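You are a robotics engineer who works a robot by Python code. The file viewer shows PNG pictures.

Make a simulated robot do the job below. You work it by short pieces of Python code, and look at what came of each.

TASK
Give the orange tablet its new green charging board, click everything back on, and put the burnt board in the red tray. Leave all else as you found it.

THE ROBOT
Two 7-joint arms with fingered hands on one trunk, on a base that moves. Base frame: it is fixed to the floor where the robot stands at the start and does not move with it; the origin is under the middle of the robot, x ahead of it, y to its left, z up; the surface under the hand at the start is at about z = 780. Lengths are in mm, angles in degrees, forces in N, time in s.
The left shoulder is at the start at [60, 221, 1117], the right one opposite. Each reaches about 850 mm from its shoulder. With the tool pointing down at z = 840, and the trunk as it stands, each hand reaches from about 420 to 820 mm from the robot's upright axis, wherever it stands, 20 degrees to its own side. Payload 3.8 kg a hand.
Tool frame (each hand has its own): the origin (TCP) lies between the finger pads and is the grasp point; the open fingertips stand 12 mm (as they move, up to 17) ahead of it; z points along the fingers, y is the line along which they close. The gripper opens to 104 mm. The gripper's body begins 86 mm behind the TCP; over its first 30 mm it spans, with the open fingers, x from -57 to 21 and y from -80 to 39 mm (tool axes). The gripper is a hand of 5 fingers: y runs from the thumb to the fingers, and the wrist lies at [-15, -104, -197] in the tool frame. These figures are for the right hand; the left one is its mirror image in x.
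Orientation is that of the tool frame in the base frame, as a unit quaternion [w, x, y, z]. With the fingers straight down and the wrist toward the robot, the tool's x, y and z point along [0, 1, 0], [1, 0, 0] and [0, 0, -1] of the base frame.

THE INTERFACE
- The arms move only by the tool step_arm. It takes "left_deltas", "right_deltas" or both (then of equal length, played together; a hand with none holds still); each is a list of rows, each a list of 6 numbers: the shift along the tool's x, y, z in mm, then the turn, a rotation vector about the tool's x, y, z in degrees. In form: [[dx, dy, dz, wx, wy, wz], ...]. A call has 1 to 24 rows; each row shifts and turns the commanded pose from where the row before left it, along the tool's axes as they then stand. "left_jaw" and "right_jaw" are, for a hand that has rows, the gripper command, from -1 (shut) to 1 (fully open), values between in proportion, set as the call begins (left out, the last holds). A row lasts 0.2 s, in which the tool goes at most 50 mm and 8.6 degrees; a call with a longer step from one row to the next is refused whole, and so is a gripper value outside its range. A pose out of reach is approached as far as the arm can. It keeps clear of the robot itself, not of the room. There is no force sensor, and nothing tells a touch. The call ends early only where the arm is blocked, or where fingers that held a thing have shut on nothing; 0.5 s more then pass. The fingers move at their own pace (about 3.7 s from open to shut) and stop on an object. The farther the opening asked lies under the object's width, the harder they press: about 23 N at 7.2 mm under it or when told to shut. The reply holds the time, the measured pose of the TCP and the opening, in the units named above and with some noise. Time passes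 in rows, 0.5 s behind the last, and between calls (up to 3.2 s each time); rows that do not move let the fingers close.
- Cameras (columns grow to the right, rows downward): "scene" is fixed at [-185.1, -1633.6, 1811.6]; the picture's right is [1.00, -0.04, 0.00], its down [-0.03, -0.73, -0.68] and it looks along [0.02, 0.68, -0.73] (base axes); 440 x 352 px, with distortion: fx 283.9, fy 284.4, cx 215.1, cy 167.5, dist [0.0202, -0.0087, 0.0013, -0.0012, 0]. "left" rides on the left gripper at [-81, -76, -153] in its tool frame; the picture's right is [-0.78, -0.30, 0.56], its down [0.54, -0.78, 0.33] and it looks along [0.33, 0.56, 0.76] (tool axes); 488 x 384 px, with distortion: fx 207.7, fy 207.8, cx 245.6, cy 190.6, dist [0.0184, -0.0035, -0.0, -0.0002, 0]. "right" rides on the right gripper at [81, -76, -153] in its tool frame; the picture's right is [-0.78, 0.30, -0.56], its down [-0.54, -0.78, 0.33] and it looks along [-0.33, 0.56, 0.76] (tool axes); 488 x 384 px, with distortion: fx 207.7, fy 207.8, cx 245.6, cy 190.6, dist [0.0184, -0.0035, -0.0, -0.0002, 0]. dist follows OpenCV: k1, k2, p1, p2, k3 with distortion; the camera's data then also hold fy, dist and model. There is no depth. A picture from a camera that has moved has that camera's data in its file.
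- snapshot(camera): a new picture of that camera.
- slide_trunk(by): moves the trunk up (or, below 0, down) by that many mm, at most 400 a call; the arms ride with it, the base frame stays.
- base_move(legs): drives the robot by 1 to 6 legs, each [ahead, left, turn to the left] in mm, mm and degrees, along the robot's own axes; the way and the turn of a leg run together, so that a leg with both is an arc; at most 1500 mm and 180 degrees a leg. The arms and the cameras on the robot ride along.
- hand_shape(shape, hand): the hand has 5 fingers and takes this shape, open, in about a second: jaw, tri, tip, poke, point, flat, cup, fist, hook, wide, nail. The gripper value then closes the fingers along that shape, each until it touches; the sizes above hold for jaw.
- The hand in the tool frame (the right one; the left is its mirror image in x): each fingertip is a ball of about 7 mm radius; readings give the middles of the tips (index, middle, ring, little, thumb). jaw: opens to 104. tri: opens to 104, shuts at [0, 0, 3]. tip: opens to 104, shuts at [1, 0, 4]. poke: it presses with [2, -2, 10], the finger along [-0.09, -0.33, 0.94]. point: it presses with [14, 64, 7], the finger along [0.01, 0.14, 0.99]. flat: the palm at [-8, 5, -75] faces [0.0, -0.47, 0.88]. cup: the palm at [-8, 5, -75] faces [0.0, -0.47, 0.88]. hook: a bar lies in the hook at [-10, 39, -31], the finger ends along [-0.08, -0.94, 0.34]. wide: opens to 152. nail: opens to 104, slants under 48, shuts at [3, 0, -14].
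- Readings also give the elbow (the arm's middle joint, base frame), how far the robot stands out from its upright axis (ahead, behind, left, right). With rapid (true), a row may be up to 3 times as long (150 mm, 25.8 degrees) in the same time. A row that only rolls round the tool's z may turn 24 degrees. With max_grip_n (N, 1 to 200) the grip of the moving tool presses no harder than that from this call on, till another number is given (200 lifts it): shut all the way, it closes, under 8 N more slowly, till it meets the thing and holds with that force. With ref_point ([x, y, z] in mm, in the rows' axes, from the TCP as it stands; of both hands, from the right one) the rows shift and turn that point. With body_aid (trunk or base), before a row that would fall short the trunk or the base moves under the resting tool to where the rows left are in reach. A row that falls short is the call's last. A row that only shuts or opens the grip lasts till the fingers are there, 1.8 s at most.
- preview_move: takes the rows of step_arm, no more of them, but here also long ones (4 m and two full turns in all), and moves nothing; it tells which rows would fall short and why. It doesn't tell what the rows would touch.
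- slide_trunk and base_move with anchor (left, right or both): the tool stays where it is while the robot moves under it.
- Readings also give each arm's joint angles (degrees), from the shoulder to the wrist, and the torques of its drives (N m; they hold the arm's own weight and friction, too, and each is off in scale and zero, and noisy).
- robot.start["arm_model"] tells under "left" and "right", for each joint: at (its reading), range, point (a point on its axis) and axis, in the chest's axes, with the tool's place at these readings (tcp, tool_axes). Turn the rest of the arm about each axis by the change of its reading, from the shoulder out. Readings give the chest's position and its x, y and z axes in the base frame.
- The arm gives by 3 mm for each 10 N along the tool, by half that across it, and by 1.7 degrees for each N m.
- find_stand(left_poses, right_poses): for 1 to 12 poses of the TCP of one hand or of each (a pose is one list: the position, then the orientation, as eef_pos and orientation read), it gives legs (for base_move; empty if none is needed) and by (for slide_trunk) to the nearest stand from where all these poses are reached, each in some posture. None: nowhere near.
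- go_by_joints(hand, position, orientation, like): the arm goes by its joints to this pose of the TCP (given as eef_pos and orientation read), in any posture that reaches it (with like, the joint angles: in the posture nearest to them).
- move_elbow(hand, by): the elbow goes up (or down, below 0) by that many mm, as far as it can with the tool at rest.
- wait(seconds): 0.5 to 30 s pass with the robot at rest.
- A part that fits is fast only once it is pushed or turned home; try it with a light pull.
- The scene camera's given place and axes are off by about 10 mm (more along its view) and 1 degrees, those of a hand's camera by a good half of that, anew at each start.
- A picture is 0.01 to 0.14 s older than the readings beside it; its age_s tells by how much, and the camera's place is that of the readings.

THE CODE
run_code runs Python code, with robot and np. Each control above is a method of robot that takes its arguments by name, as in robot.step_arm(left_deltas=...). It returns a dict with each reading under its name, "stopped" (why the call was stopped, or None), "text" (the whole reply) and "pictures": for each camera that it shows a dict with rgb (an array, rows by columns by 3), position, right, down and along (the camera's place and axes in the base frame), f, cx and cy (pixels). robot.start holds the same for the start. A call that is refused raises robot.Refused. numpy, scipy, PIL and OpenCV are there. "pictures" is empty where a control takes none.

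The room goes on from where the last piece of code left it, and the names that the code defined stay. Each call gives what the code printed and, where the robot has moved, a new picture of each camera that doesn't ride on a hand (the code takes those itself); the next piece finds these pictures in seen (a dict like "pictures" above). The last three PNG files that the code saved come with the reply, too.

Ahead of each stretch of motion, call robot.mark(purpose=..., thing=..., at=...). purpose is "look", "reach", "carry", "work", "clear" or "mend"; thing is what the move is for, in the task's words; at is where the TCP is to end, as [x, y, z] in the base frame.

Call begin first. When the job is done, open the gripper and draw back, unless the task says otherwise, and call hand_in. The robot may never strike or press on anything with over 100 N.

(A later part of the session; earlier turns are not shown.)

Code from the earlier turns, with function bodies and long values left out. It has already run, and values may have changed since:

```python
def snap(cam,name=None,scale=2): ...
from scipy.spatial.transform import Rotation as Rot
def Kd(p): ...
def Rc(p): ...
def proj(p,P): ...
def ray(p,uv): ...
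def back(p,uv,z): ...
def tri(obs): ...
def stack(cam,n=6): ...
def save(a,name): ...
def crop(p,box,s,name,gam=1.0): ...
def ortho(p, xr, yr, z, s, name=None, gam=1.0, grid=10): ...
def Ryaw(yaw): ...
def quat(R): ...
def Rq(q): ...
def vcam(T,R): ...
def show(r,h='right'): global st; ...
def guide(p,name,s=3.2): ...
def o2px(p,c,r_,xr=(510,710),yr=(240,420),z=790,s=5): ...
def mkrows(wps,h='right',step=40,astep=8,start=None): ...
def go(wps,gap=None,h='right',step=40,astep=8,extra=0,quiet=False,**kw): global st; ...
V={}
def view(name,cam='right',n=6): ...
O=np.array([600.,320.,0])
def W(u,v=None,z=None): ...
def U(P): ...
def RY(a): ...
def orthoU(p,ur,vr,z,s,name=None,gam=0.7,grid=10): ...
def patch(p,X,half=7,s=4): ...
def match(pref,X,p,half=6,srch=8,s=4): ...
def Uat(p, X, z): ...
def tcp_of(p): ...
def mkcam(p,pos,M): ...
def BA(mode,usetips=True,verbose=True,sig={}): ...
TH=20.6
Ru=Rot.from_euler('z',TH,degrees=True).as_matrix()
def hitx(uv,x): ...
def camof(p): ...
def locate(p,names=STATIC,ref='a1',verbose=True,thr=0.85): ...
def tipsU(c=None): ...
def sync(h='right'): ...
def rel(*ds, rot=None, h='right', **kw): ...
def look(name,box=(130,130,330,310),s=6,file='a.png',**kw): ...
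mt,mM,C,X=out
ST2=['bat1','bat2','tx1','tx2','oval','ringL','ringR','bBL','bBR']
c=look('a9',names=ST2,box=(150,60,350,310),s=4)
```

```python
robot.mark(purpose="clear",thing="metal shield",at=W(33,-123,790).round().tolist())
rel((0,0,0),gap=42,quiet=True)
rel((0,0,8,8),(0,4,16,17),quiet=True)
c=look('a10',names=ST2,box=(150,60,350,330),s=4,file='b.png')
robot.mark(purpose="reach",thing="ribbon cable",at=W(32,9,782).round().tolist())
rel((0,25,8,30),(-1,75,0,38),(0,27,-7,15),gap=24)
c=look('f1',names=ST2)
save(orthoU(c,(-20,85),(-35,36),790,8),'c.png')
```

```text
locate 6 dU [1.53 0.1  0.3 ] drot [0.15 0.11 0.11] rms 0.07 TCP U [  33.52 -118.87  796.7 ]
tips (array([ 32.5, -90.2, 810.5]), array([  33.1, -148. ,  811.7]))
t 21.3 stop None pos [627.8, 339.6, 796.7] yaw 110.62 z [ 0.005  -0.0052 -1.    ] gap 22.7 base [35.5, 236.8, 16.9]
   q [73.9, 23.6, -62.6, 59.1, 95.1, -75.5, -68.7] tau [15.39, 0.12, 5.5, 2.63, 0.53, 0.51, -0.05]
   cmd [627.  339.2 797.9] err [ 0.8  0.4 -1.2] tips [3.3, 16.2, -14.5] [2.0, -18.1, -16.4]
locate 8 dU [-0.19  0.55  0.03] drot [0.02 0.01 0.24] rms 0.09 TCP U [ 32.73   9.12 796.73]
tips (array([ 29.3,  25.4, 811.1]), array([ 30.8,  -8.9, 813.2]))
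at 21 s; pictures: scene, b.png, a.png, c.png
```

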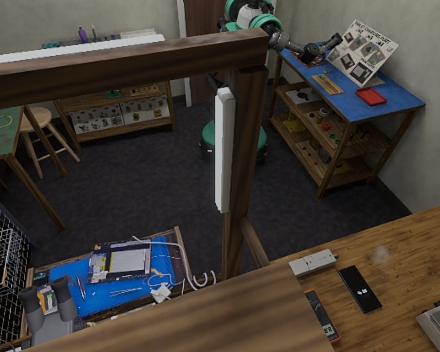

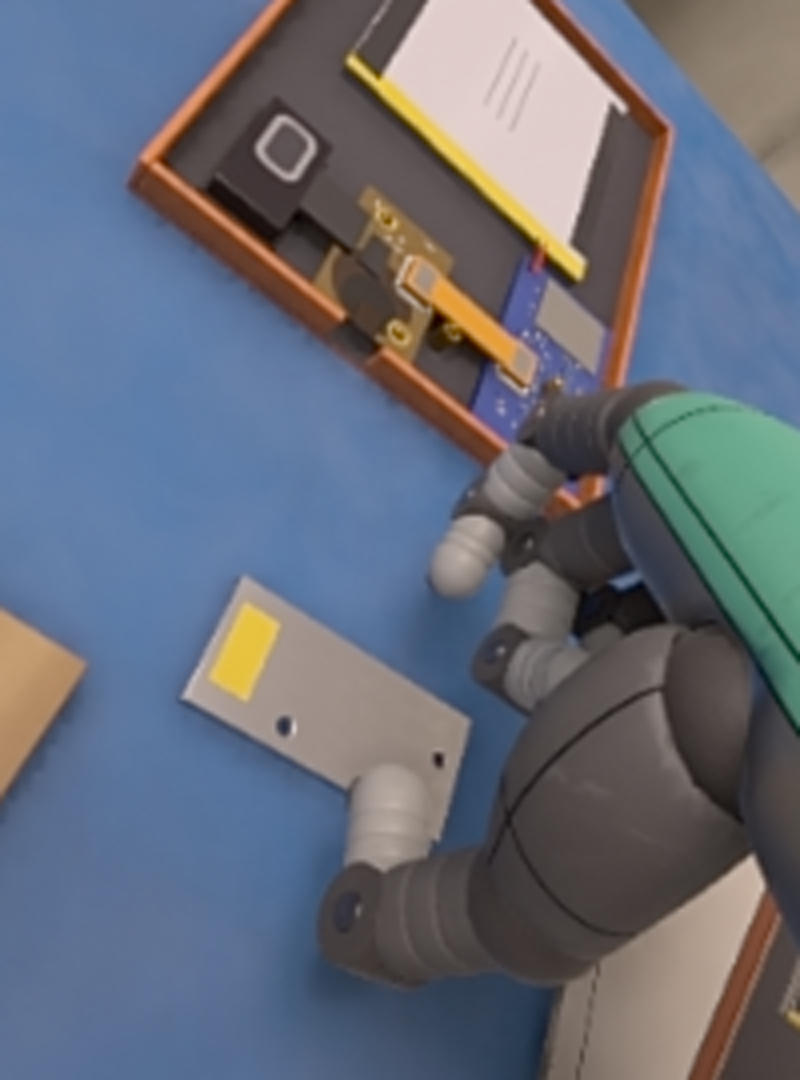

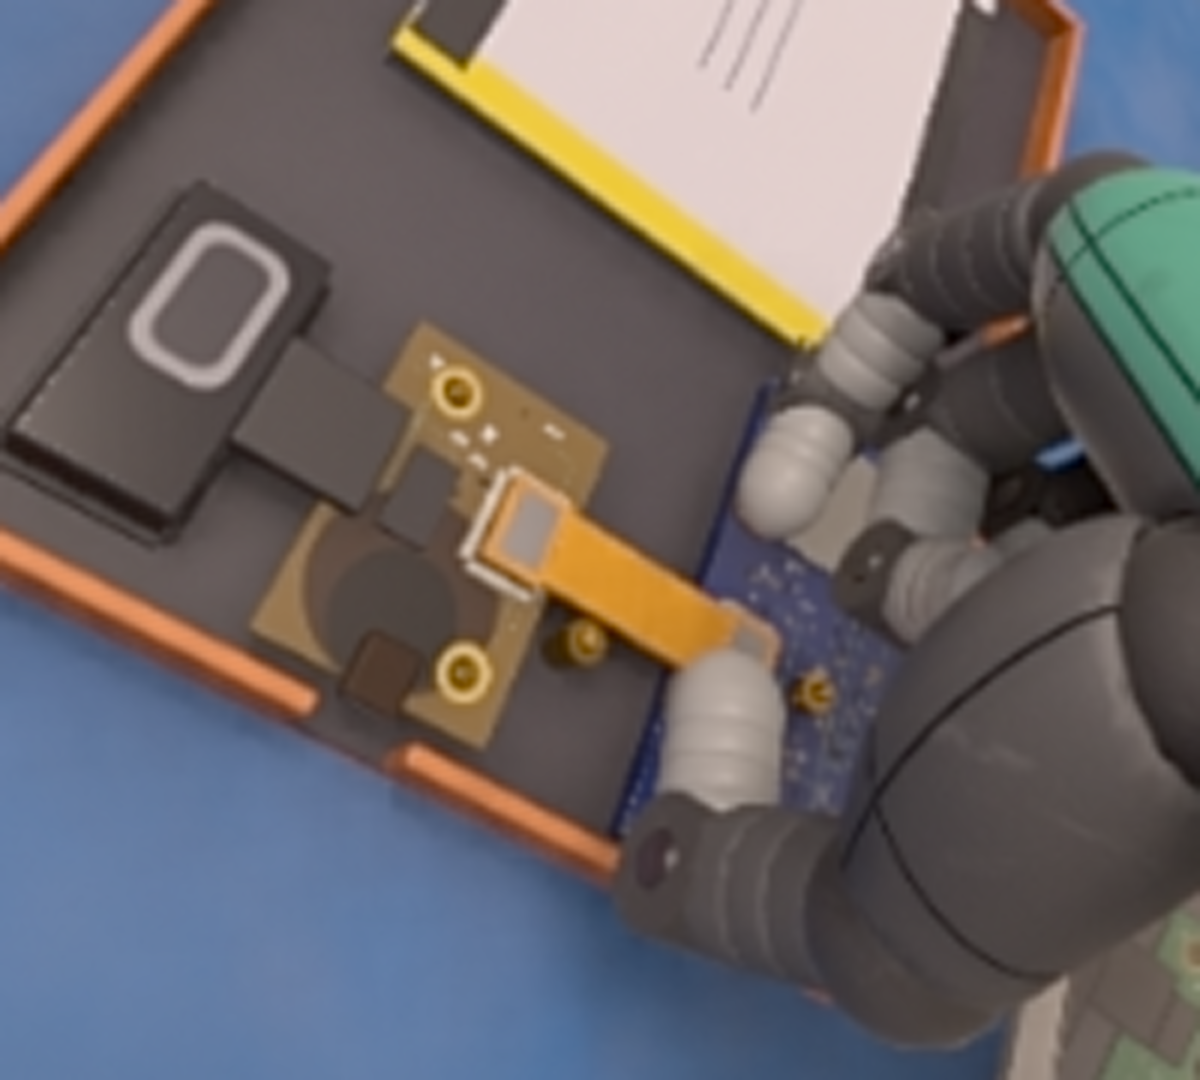

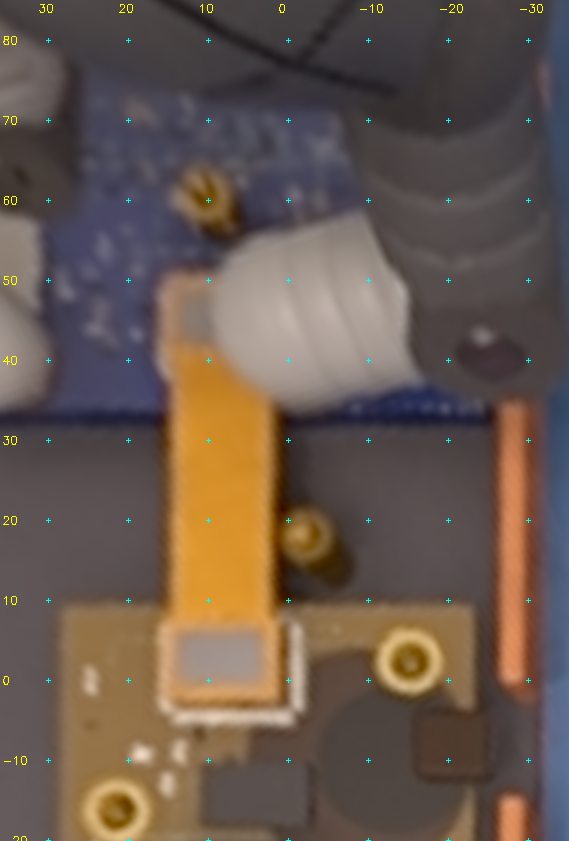

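```python
def feat3(X_,ref,others,half,srch=4,it=3):
    X_=np.array(X_,float);uv0=proj(C[ref],W(X_))
    for i in range(it):
        ob=[(C[ref],uv0)]
        for k in others:
            uv,s=match(C[ref],X_,C[k],half,srch)
            if uv is not None and s>0.6: ob.append((C[k],uv))
        P,e=tri(ob);X_=U(P)
    return X_,e
print(feat3((2.8,8.3,790),'f1',['a8','a9','a10'],5))
rel((-0.3,-0.4,-9,5),(0,0,-8,4))
c=look('f2',names=ST2,file='b.png')
```

```text
(array([  2.12487867,   7.75578828, 791.16563217]), [array([-0.2, -0.2]), array([0.1, 0.1]), array([ 0.2, -0.2]), array([-0. ,  0.2])])
t 22.4 stop None pos [628.1, 336.6, 780.9] yaw 110.62 z [ 0.0066 -0.0029 -1.    ] gap 24.1 base [35.5, 236.8, 16.9]
   q [72.7, 22.9, -62.5, 57.3, 94.7, -74.5, -70.5] tau [13.04, -0.1, 4.78, 2.41, 0.09, 0.45, -0.06]
   cmd [626.8 338.7 780.9] err [ 1.3 -2.1 -0. ] tips [1.8, 18.7, -13.6] [1.5, -20.1, -15.1]
locate 8 dU [0.62 1.71 0.82] drot [-0.04  0.11  0.25] rms 0.08 TCP U [ 32.77   7.36 781.72]
tips (array([ 30.8,  26.1, 795.2]), array([ 31.3, -12.7, 796.9]))
at 22 s; pictures: scene, b.png
```

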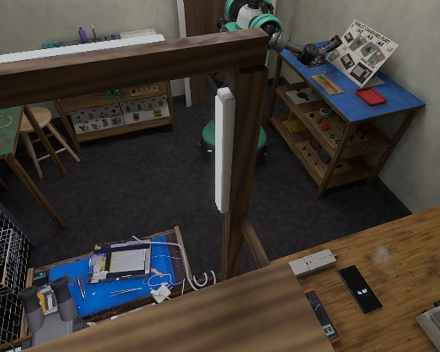

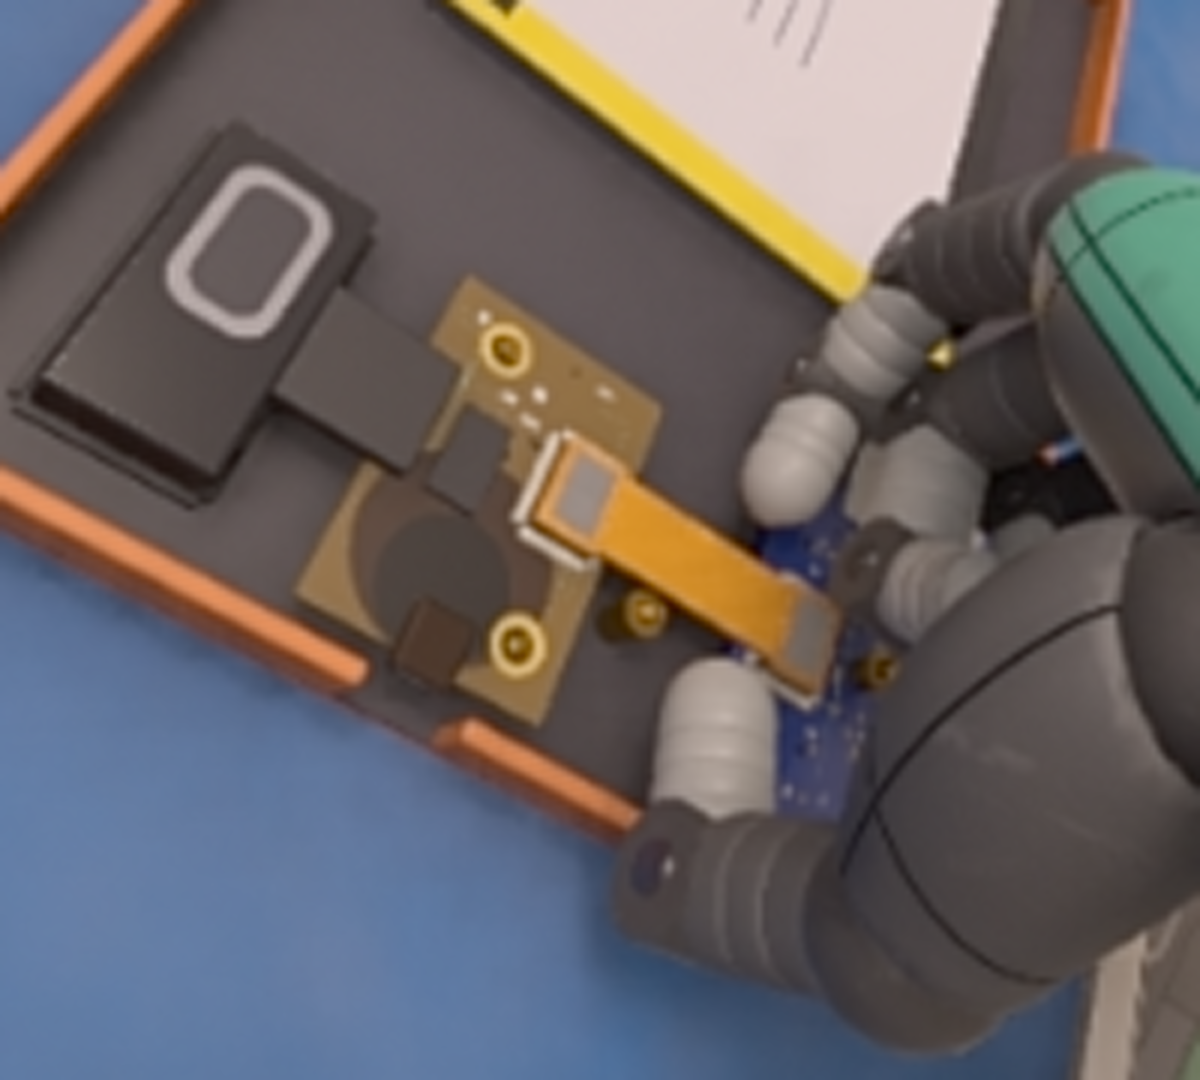

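```python
rel((-1,0.8,-1.8),quiet=True)
rel((0,0,0),gap=0,max_grip_n=10)
c=look('f3',names=ST2,file='a.png')
robot.mark(purpose="work",thing="ribbon cable: unplug",at=W(32,8,792).round().tolist())
rel((0,0,12.5,2.5))
c=look('f4',names=ST2,file='b.png')
```

```text
t 24.7 stop None pos [626.8, 339.8, 780.4] yaw 110.73 z [ 6.3e-03 -9.0e-04 -1.0e+00] gap 6.6 base [35.5, 236.8, 16.9]
   q [72.6, 22.9, -62.6, 57.5, 94.7, -74.3, -70.4] tau [13.08, 3.39, 4.07, 2.06, -0.27, 0.08, -0.04]
   cmd [625.6 339.1 779.1] err [1.2 0.7 1.3] tips [5.1, 9.6, -13.8] [3.7, -12.2, -16.0]
locate 8 dU [-0.02  0.52  0.1 ] drot [-0.08  0.05  0.17] rms 0.09 TCP U [ 32.04   9.62 780.5 ]
tips (array([ 26.8,  19.3, 794.2]), array([ 28.3,  -2.5, 796.5]))
t 26.1 stop None pos [628.9, 339.4, 791.0] yaw 110.73 z [ 0.0047 -0.0032 -1.    ] gap 4.5 base [35.5, 236.7, 16.9]
   q [73.1, 23.4, -62.2, 58.6, 94.6, -75.2, -69.3] tau [16.34, 1.06, 6.11, 3.1, 0.68, 0.32, 0.21]
   cmd [625.6 339.1 791.6] err [ 3.3  0.3 -0.6] tips [3.7, 8.6, -13.6] [2.6, -12.7, -14.7]
locate 8 dU [-2.07  2.2  -8.08] drot [ 1.95 -0.19 -0.05] rms 0.16 TCP U [ 31.81  10.19 782.92]
tips (array([ 28. ,  18.4, 796.7]), array([ 29.1,  -2.9, 797.2]))
at 26 s; pictures: scene, a.png, b.png
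```

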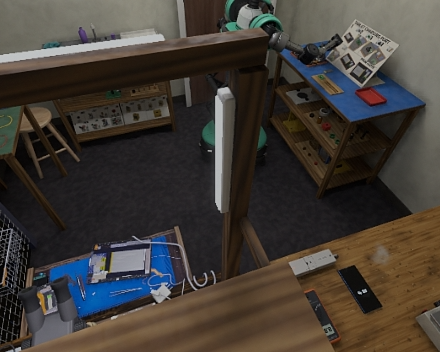

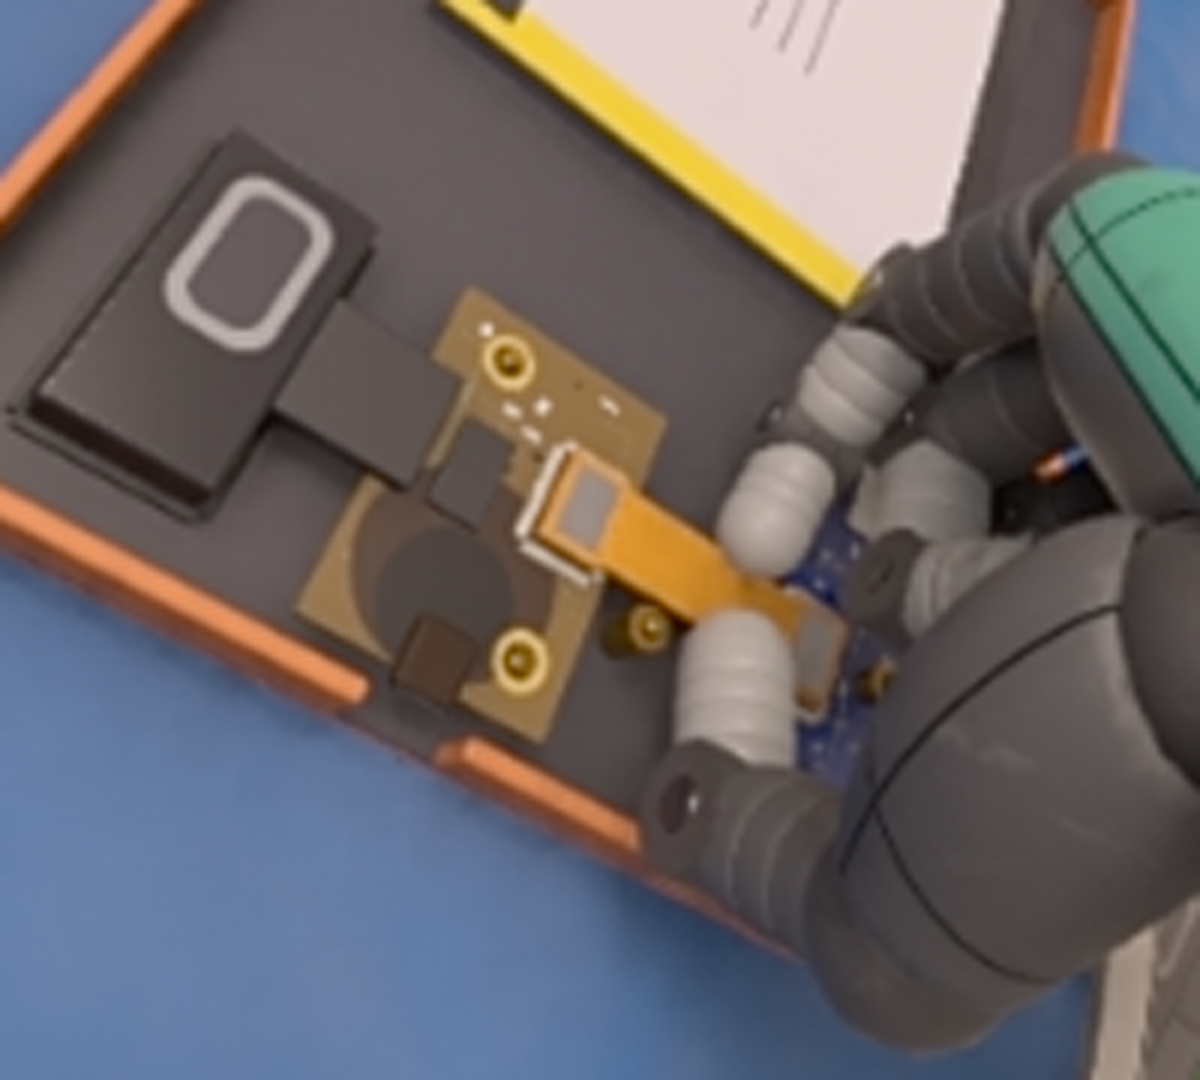

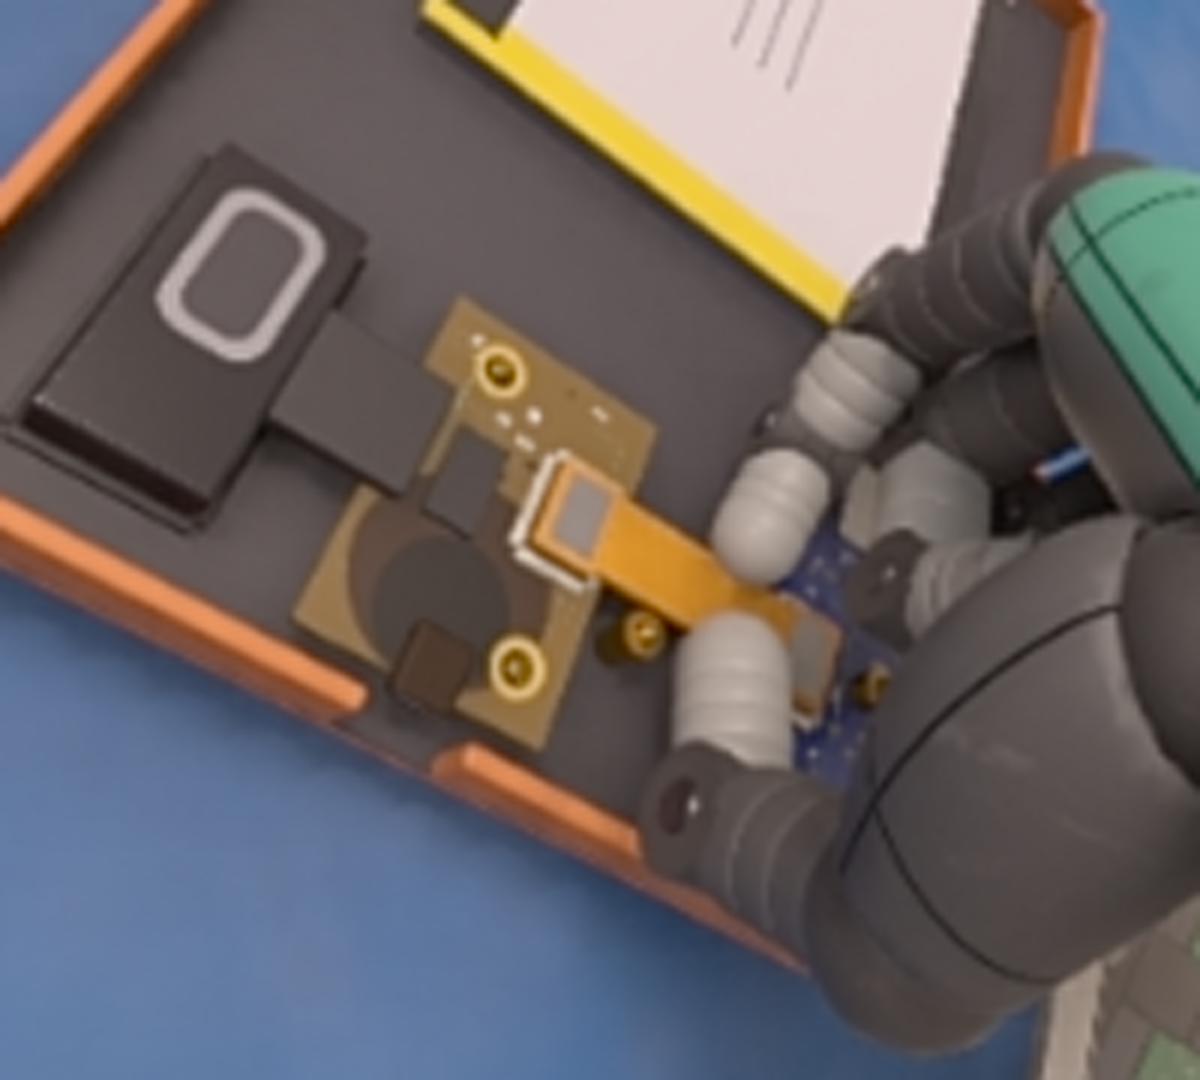

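```python
robot.mark(purpose="mend",thing="orange tablet: set its raised end back down",at=W(32,9,781).round().tolist())
rel((0,0,-10,3.4))
c=look('f5',names=ST2,file=None)
sync('left')
RL=Rot.from_rotvec(Ru@np.array([-20.,0,0]),degrees=True).as_matrix()@RY(-90)
print((Ru.T@RL).round(2))
tipL=np.array([-14,64,7.])
PL=W(-2,54,782)-RL@tipL
rows,_=mkrows([(PL+[0,0,70]+Ru@[0,40,0],RL),(PL+[0,0,25],RL,25),(PL+[0,0,-6],RL)],'left')
print(PL,len(rows),robot.preview_move(left_deltas=rows)['text'])
```

```text
t 27.1 stop None pos [626.9, 337.5, 781.3] yaw 110.73 z [ 0.0047 -0.0032 -1.    ] gap 4.5 base [35.5, 236.8, 16.9]
   q [72.5, 23.1, -62.1, 57.8, 94.4, -74.6, -70.2] tau [16.87, -0.06, 5.37, 2.66, 0.39, 0.44, -0.09]
   cmd [625.6 339.1 781.6] err [ 1.3 -1.6 -0.3] tips [3.7, 8.6, -13.6] [3.2, -12.5, -14.9]
locate 8 dU [0.64 3.57 0.39] drot [0.02 0.06 0.08] rms 0.08 TCP U [ 31.98  10.49 781.69]
tips (array([ 28.2,  19.1, 795.2]), array([ 28.8,  -2. , 796.6]))
[[ 1.   -0.   -0.  ]
 [ 0.   -0.94 -0.34]
 [-0.    0.34 -0.94]]
[570.23103485 433.30530048 766.68855917] 16 every row is in reach
left fingertips at the last pose, as now bent (base frame): [[584.0, 379.0, 777.0], [600.0, 383.0, 777.0], [616.0, 390.0, 781.0], [627.0, 404.0, 798.0], [551.0, 484.0, 738.0]]
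at 27 s; pictures: scene
```

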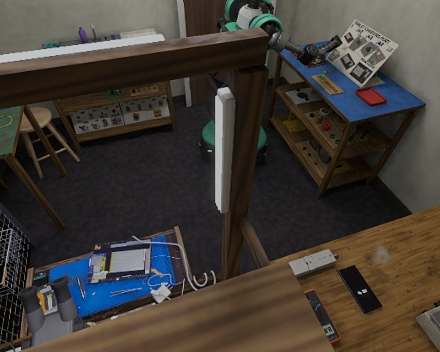

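```python
robot.mark(purpose="reach",thing="orange tablet: hold it down",at=PL.round().tolist())
r=robot.hand_shape(shape='point',hand='left');print(r['left_fingertips'])
print([U(PL+RL@np.array(t)).round().tolist() for t in r['left_fingertips']])
PL=W(-6,52,782)-RL@tipL
go([(PL+[0,0,80]+Ru@[-10,50,0],RL),(PL+[0,0,25]+Ru@[0,5,0],RL,25)],h='left')
print(st['left_fingertips'])
c=look('f6',names=ST2,box=(100,0,400,310),s=4)
pl=view('l1','left');crop(pl,(0,0,488,384),2.5,'b.png',0.7)
```

```text
[[-13.3, 60.5, 2.5], [9.4, -7.4, -54.8], [24.8, -11.3, -56.2], [38.1, -10.8, -60.4], [-19.4, 33.3, -26.5]]
[[-1.0, 59.0, 785.0], [21.0, 142.0, 816.0], [37.0, 146.0, 816.0], [50.0, 147.0, 820.0], [-7.0, 94.0, 803.0]]
t 32.2 stop None pos [565.2, 434.3, 790.4] yaw -69.39 z [ 0.1186 -0.3226 -0.9391] gap 0.0 base [35.5, 236.7, 16.9]
   q [47.1, 17.1, -26.5, 72.2, 81.9, -77.5, -68.7] tau [14.22, 0.56, 4.71, 6.0, 0.85, 0.5, -0.01]
   cmd [565.4 434.7 791.7] err [-0.2 -0.4 -1.3] tips [-13.2, 59.5, 3.8] [-18.1, 30.6, -27.1]
[[-13.2, 59.5, 3.8], [9.4, -5.6, -56.4], [25.7, -9.5, -63.1], [37.0, -9.7, -67.9], [-18.1, 30.6, -27.1]]
locate 6 dU [0.62 3.53 0.51] drot [-0.04  0.07  0.08] rms 0.07 TCP U [ 32.11  10.28 781.71]
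tips (array([ 28.4,  18.9, 795.3]), array([ 28.9,  -2.1, 796.7]))
at 32 s; pictures: scene, a.png, b.png
```

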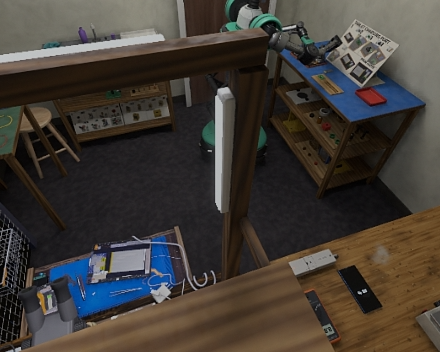

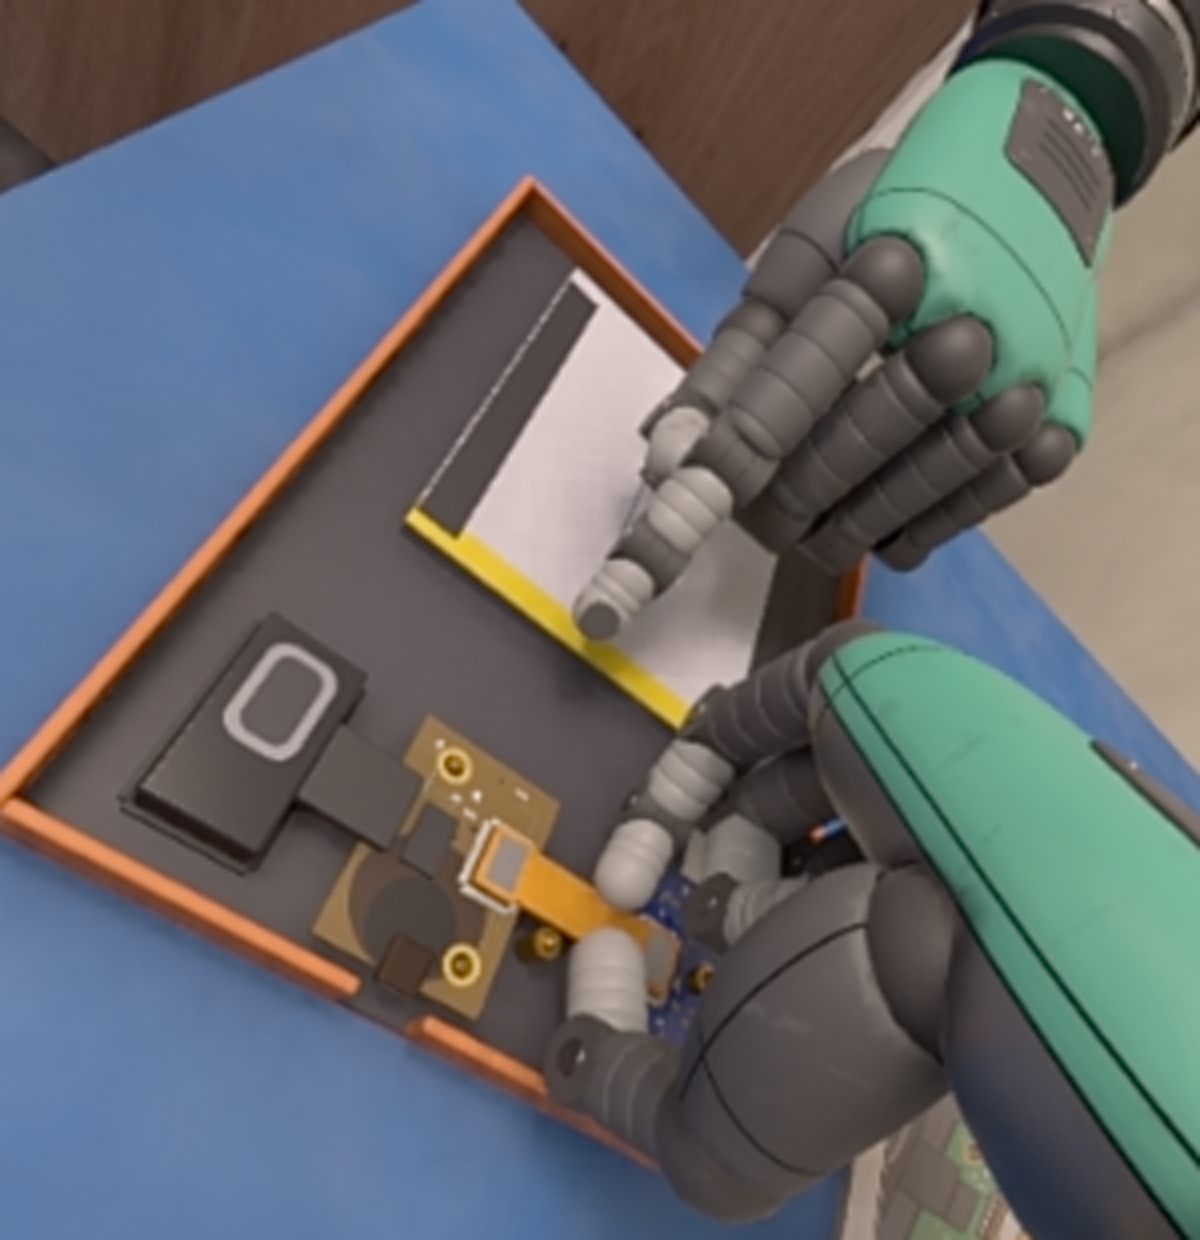

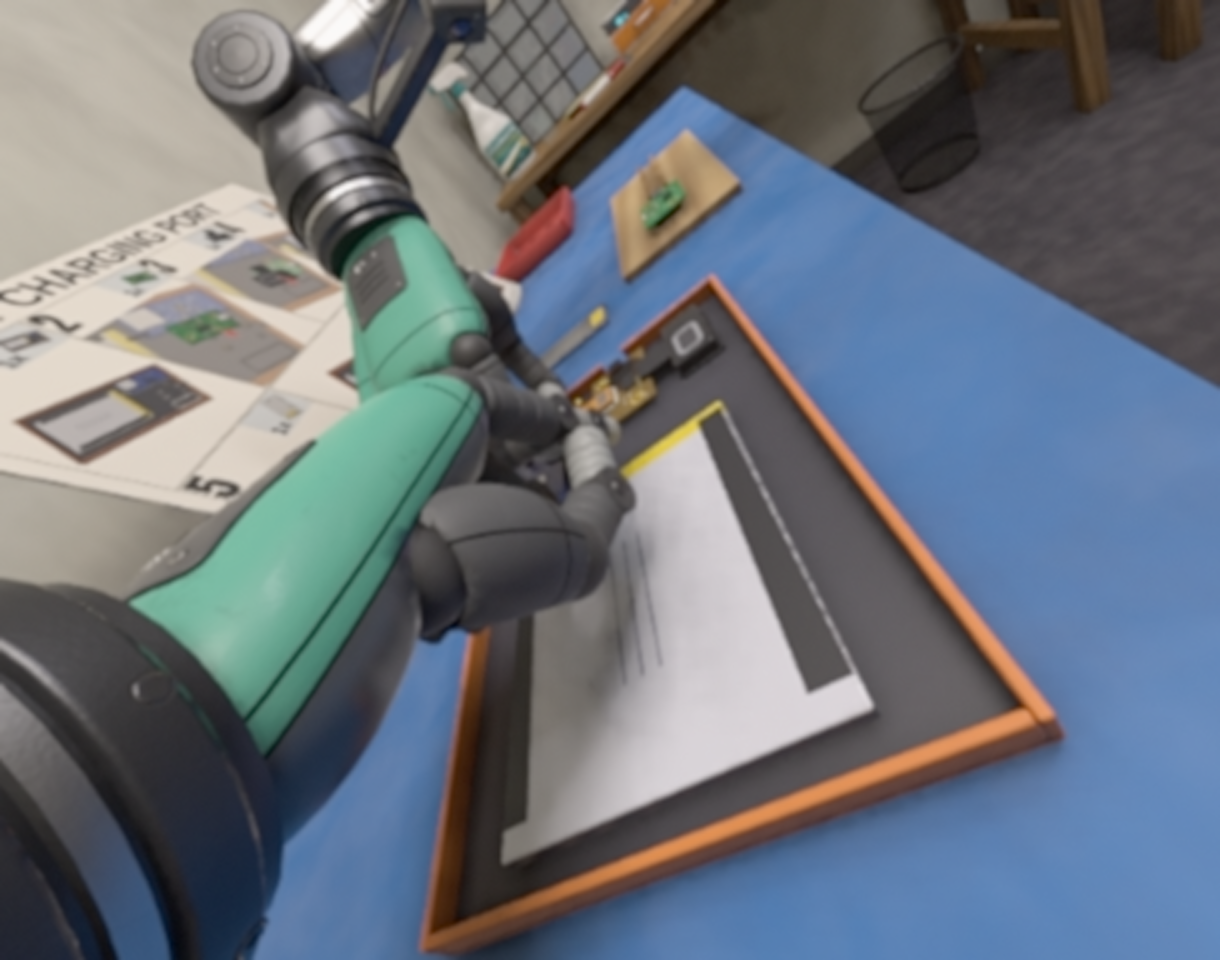

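```python
TL=np.array(st['left_eef_pos']);RLm=Rq(st['left_orientation'])
for a,b in [((246,196),(262.5,108)),((238,190),(266,111))]:
    P,e=tri([(pl,a),(camof(V['f6']),b)]);print(U(P).round(1),(RLm.T@(P-TL)).round(1),e)
print([U(TL+RLm@np.array(t)).round(1).tolist() for t in st['left_fingertips']])
print([proj(camof(V['f6']),TL+RLm@np.array(t)).round(1).tolist() for t in st['left_fingertips']])
crop(pl,(170,130,290,260),8,'a.png',0.7)
```

```text
[-16.3 114.7 815.6] [-24.   12.9 -22. ] [array([-0.3,  0.1]), array([-0.2, -0.1])]
[-12.9 108.1 820.3] [-20.6  20.7 -24.2] [array([ 0.3, -0.1]), array([0.2, 0.1])]
[[-5.6, 62.1, 807.3], [17.2, 143.9, 841.4], [33.5, 149.8, 846.3], [44.8, 151.7, 850.7], [-10.4, 99.8, 826.4]]
[[250.9, 153.7], [308.6, 98.4], [323.2, 103.0], [333.6, 106.6], [270.3, 113.8]]
at 32 s; pictures: a.png
```

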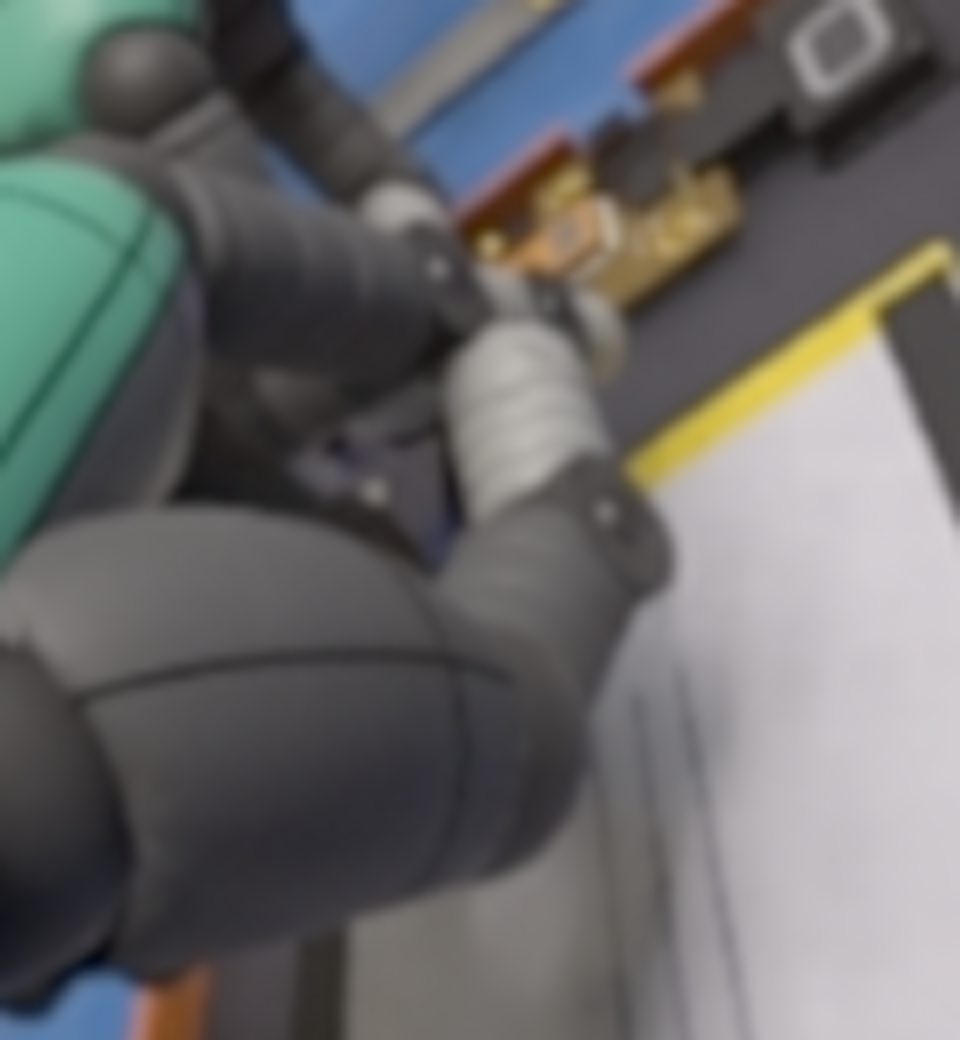

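```python
ball=np.array([-13.2,59.5,3.8])
RL=Rot.from_rotvec(Ru@np.array([-14.,0,0]),degrees=True).as_matrix()@RY(-90)
PL=W(-6,54,790)-RL@ball
robot.mark(purpose="work",thing="orange tablet: hold it down",at=PL.round().tolist())
go([(PL+[0,0,6],RL,8),(PL+[0,0,-4],RL,3.4)],h='left')
print(st['left_fingertips'])
c=look('f7',names=ST2,box=(100,0,400,310),s=4)
pl=view('l2','left');crop(pl,(170,90,320,240),7,'b.png',0.7)
```

```text
t 33.7 stop None pos [567.5, 427.4, 775.2] yaw -69.43 z [ 0.0842 -0.2309 -0.9693] gap 0.0 base [35.5, 236.8, 16.9]
   q [48.8, 16.3, -30.2, 71.8, 76.8, -77.0, -65.5] tau [12.88, -0.04, 4.04, 5.08, 0.61, 0.34, -0.13]
   cmd [567.1 428.  775.3] err [ 0.4 -0.6 -0.1] tips [-13.8, 59.3, 1.8] [-18.1, 30.6, -27.1]
[[-13.8, 59.3, 1.8], [9.4, -5.6, -56.4], [25.7, -9.5, -63.1], [37.0, -9.7, -67.9], [-18.1, 30.6, -27.1]]
locate 7 dU [0.68 3.35 0.82] drot [-0.12  0.05  0.07] rms 0.09 TCP U [ 32.07  10.14 782.02]
tips (array([ 28.3,  18.8, 795.6]), array([ 28.9,  -2.3, 797. ]))
at 34 s; pictures: scene, a.png, b.png
```

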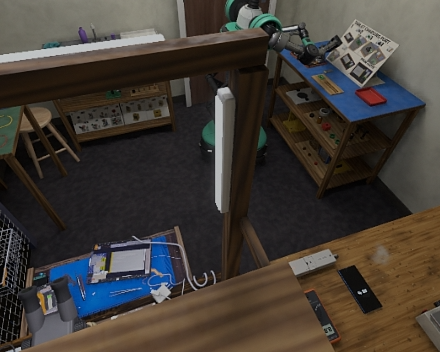

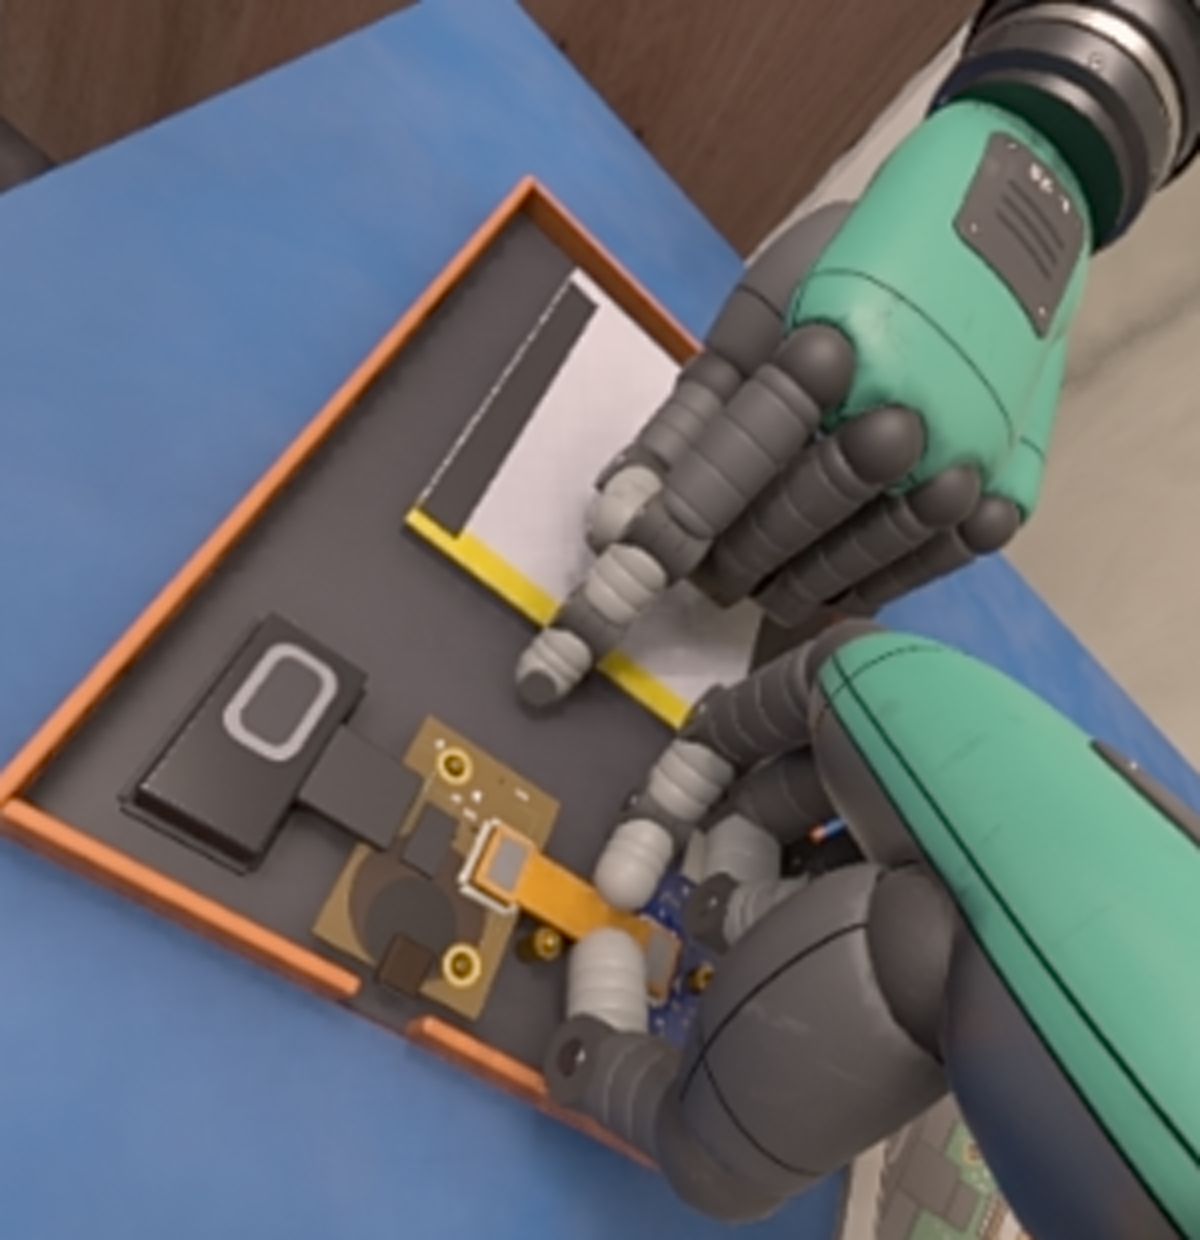

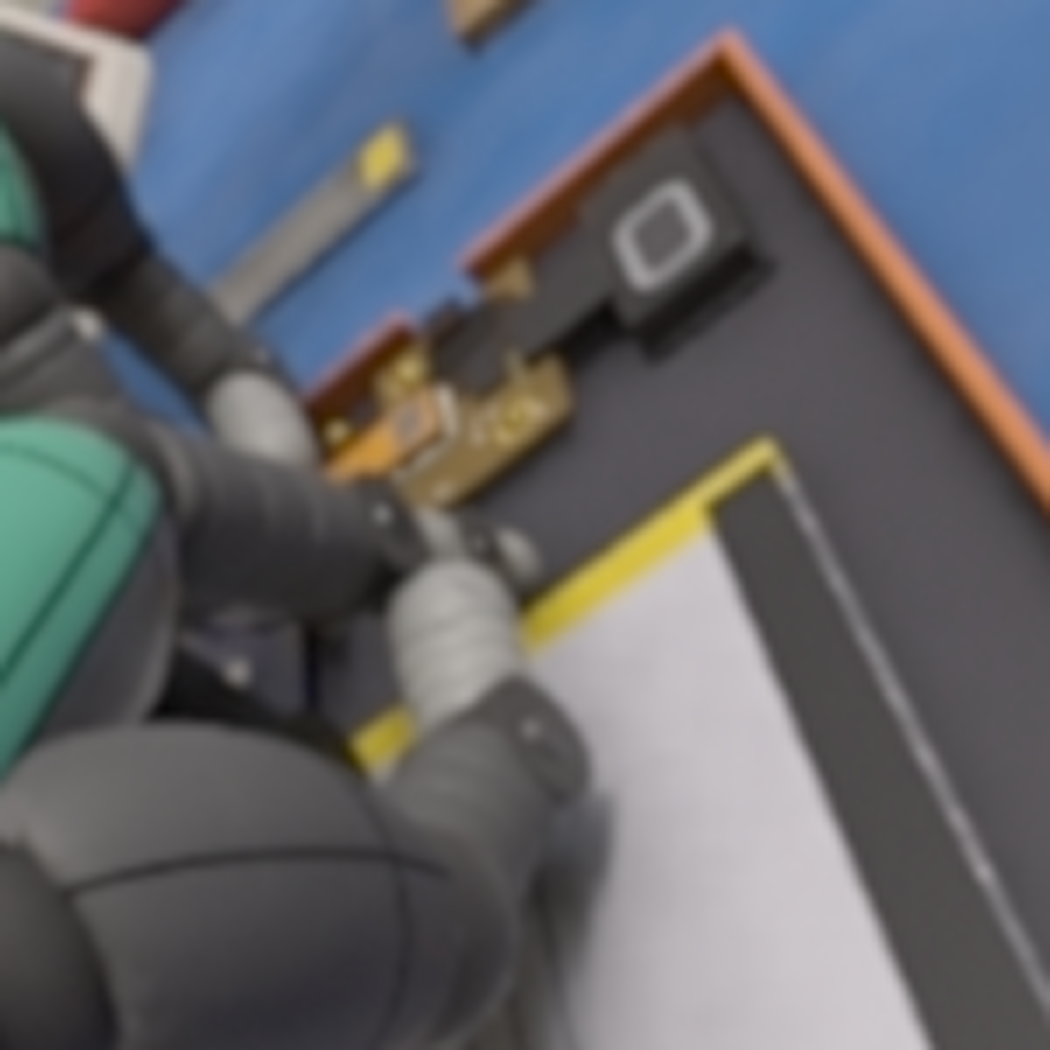

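```python
rel((0,-0.5,-4,2.1),h='left');print(st['left_fingertips'])
robot.mark(purpose="work",thing="ribbon cable: unplug",at=W(32,8,792).round().tolist())
rel((0,0,9,2.3));print(st['left_eef_pos'],st['left_fingertips'][0],st['left_joint torques'])
ST2=['bat1','bat2','oval','ringL','ringR','bBL','bBR']
c=look('f8',names=ST2,box=(130,100,330,310),s=5)
```

```text
t 34.6 stop None pos [566.0, 427.5, 771.2] yaw -69.32 z [ 0.0864 -0.2304 -0.9693] gap 0.0 base [35.5, 236.8, 16.9]
   q [48.4, 16.2, -30.2, 71.4, 76.8, -76.5, -66.0] tau [12.38, 0.27, 3.76, 5.14, 0.3, 0.14, -0.2]
   cmd [567.3 427.5 771.3] err [-1.3 -0.  -0.1] tips [-14.5, 65.1, -0.9] [-18.1, 30.6, -27.1]
[[-14.5, 65.1, -0.9], [9.4, -5.6, -56.4], [25.7, -9.5, -63.1], [37.0, -9.7, -67.9], [-18.1, 30.6, -27.1]]
t 35.9 stop None pos [626.6, 336.5, 790.3] yaw 110.73 z [ 0.0047 -0.0032 -1.    ] gap 4.3 base [35.5, 236.7, 16.9]
   q [73.0, 23.4, -61.8, 58.6, 94.5, -75.4, -69.4] tau [16.39, 0.54, 6.04, 2.81, 0.45, 0.34, 0.02]
   cmd [625.6 339.1 790.6] err [ 1.  -2.6 -0.3] tips [3.7, 8.6, -13.6] [3.2, -12.5, -14.9]
[567.5, 426.9, 771.0] [-14.3, 62.9, -1.5] [12.64, 0.4, 3.35, 4.55, -0.16, 0.15, -0.13]
locate 7 dU [1.33 3.77 0.28] drot [-0.09  0.02  0.12] rms 0.08 TCP U [ 32.03   9.86 790.58]
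tips (array([ 28.3,  18.5, 804.1]), array([ 28.8,  -2.6, 805.5]))
at 36 s; pictures: scene, a.png
```

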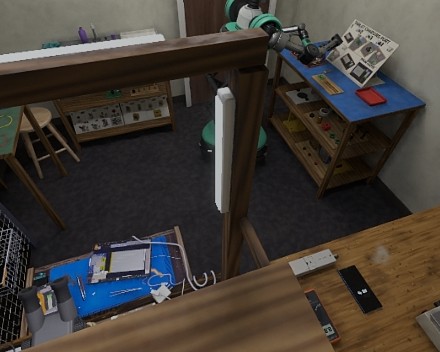

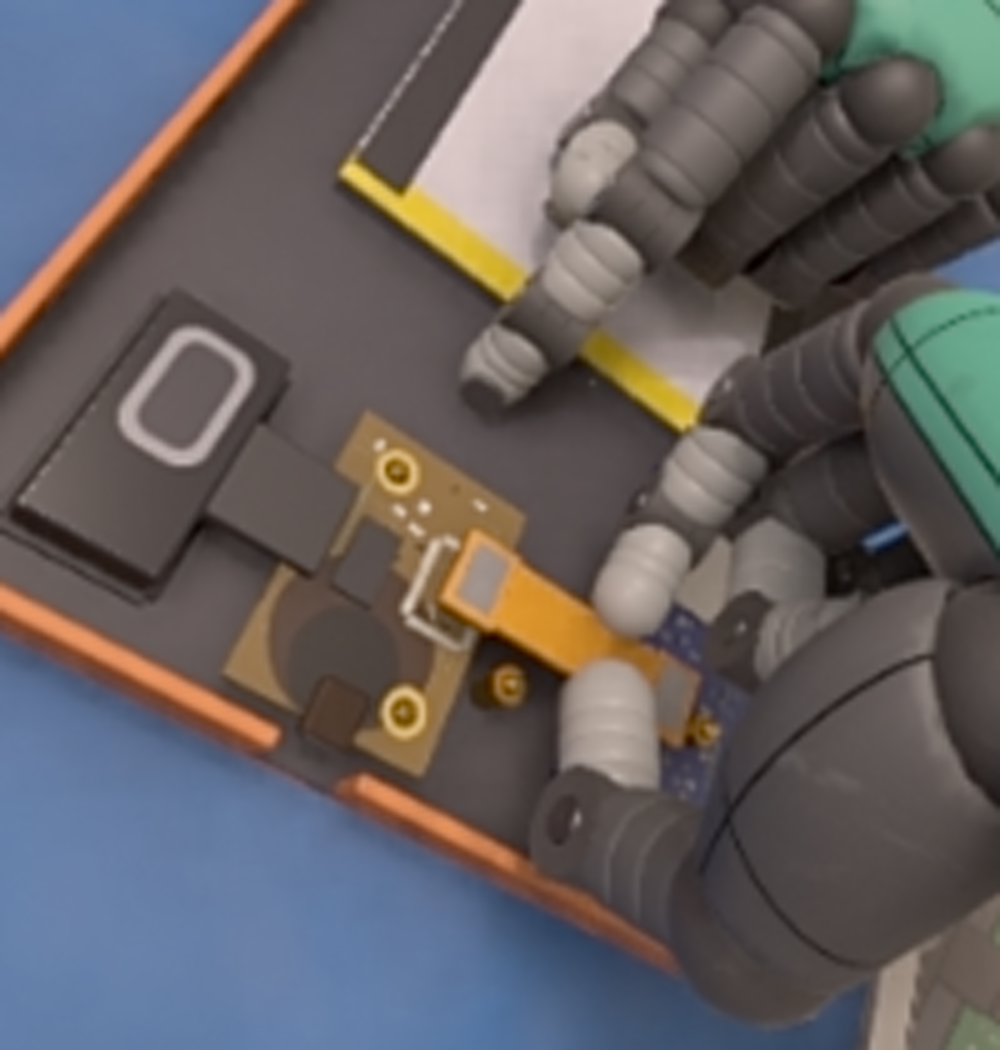

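```python
def shift_frame(du,dv,dth=0):
    global O,TH,Ru
    O1=O+Ru@np.array([du,dv,0.]);D=Rot.from_euler('z',dth,degrees=True).as_matrix()
    for k,c in C.items():
        c['position']=O1+D@(c['position']-O)
        for a in ('right','down','along'): c[a]=D@c[a]
        if 'T' in c: c['T']=O1+D@(c['T']-O);c['R']=D@c['R']
    O=O1;TH+=dth;Ru=Rot.from_euler('z',TH,degrees=True).as_matrix()
shift_frame(-0.8,-3.0)
robot.mark(purpose="carry",thing="ribbon cable",at=W(32,-198,774).round().tolist())
rel((0,-5,14,15),(0,-30,6,31),(0,-140,0,47),(0,-31,-18,18),(0,0,-13,7),(0,0,-6,3))
c=look('f9',names=ST2,box=(130,100,330,310),s=4)
```

```text
t 38.5 stop None pos [700.4, 144.7, 774.6] yaw 110.73 z [ 0.0047 -0.0032 -1.    ] gap 4.3 base [35.5, 236.7, 16.9]
   q [74.6, 32.3, -56.2, 37.3, 98.7, -87.5, -96.6] tau [15.74, 3.4, 4.82, 2.35, 0.36, -0.01, -0.06]
   cmd [698.1 146.3 773.6] err [ 2.3 -1.6  1. ] tips [3.7, 8.6, -13.6] [3.2, -12.5, -14.9]
locate 3 dU [-0.64 -0.16  0.22] drot [0.04 0.13 0.12] rms 0.1 TCP U [  32.46 -196.58  774.82]
tips (array([  28.7, -187.9,  788.4]), array([  29.3, -209. ,  789.8]))
at 39 s; pictures: scene, a.png
```

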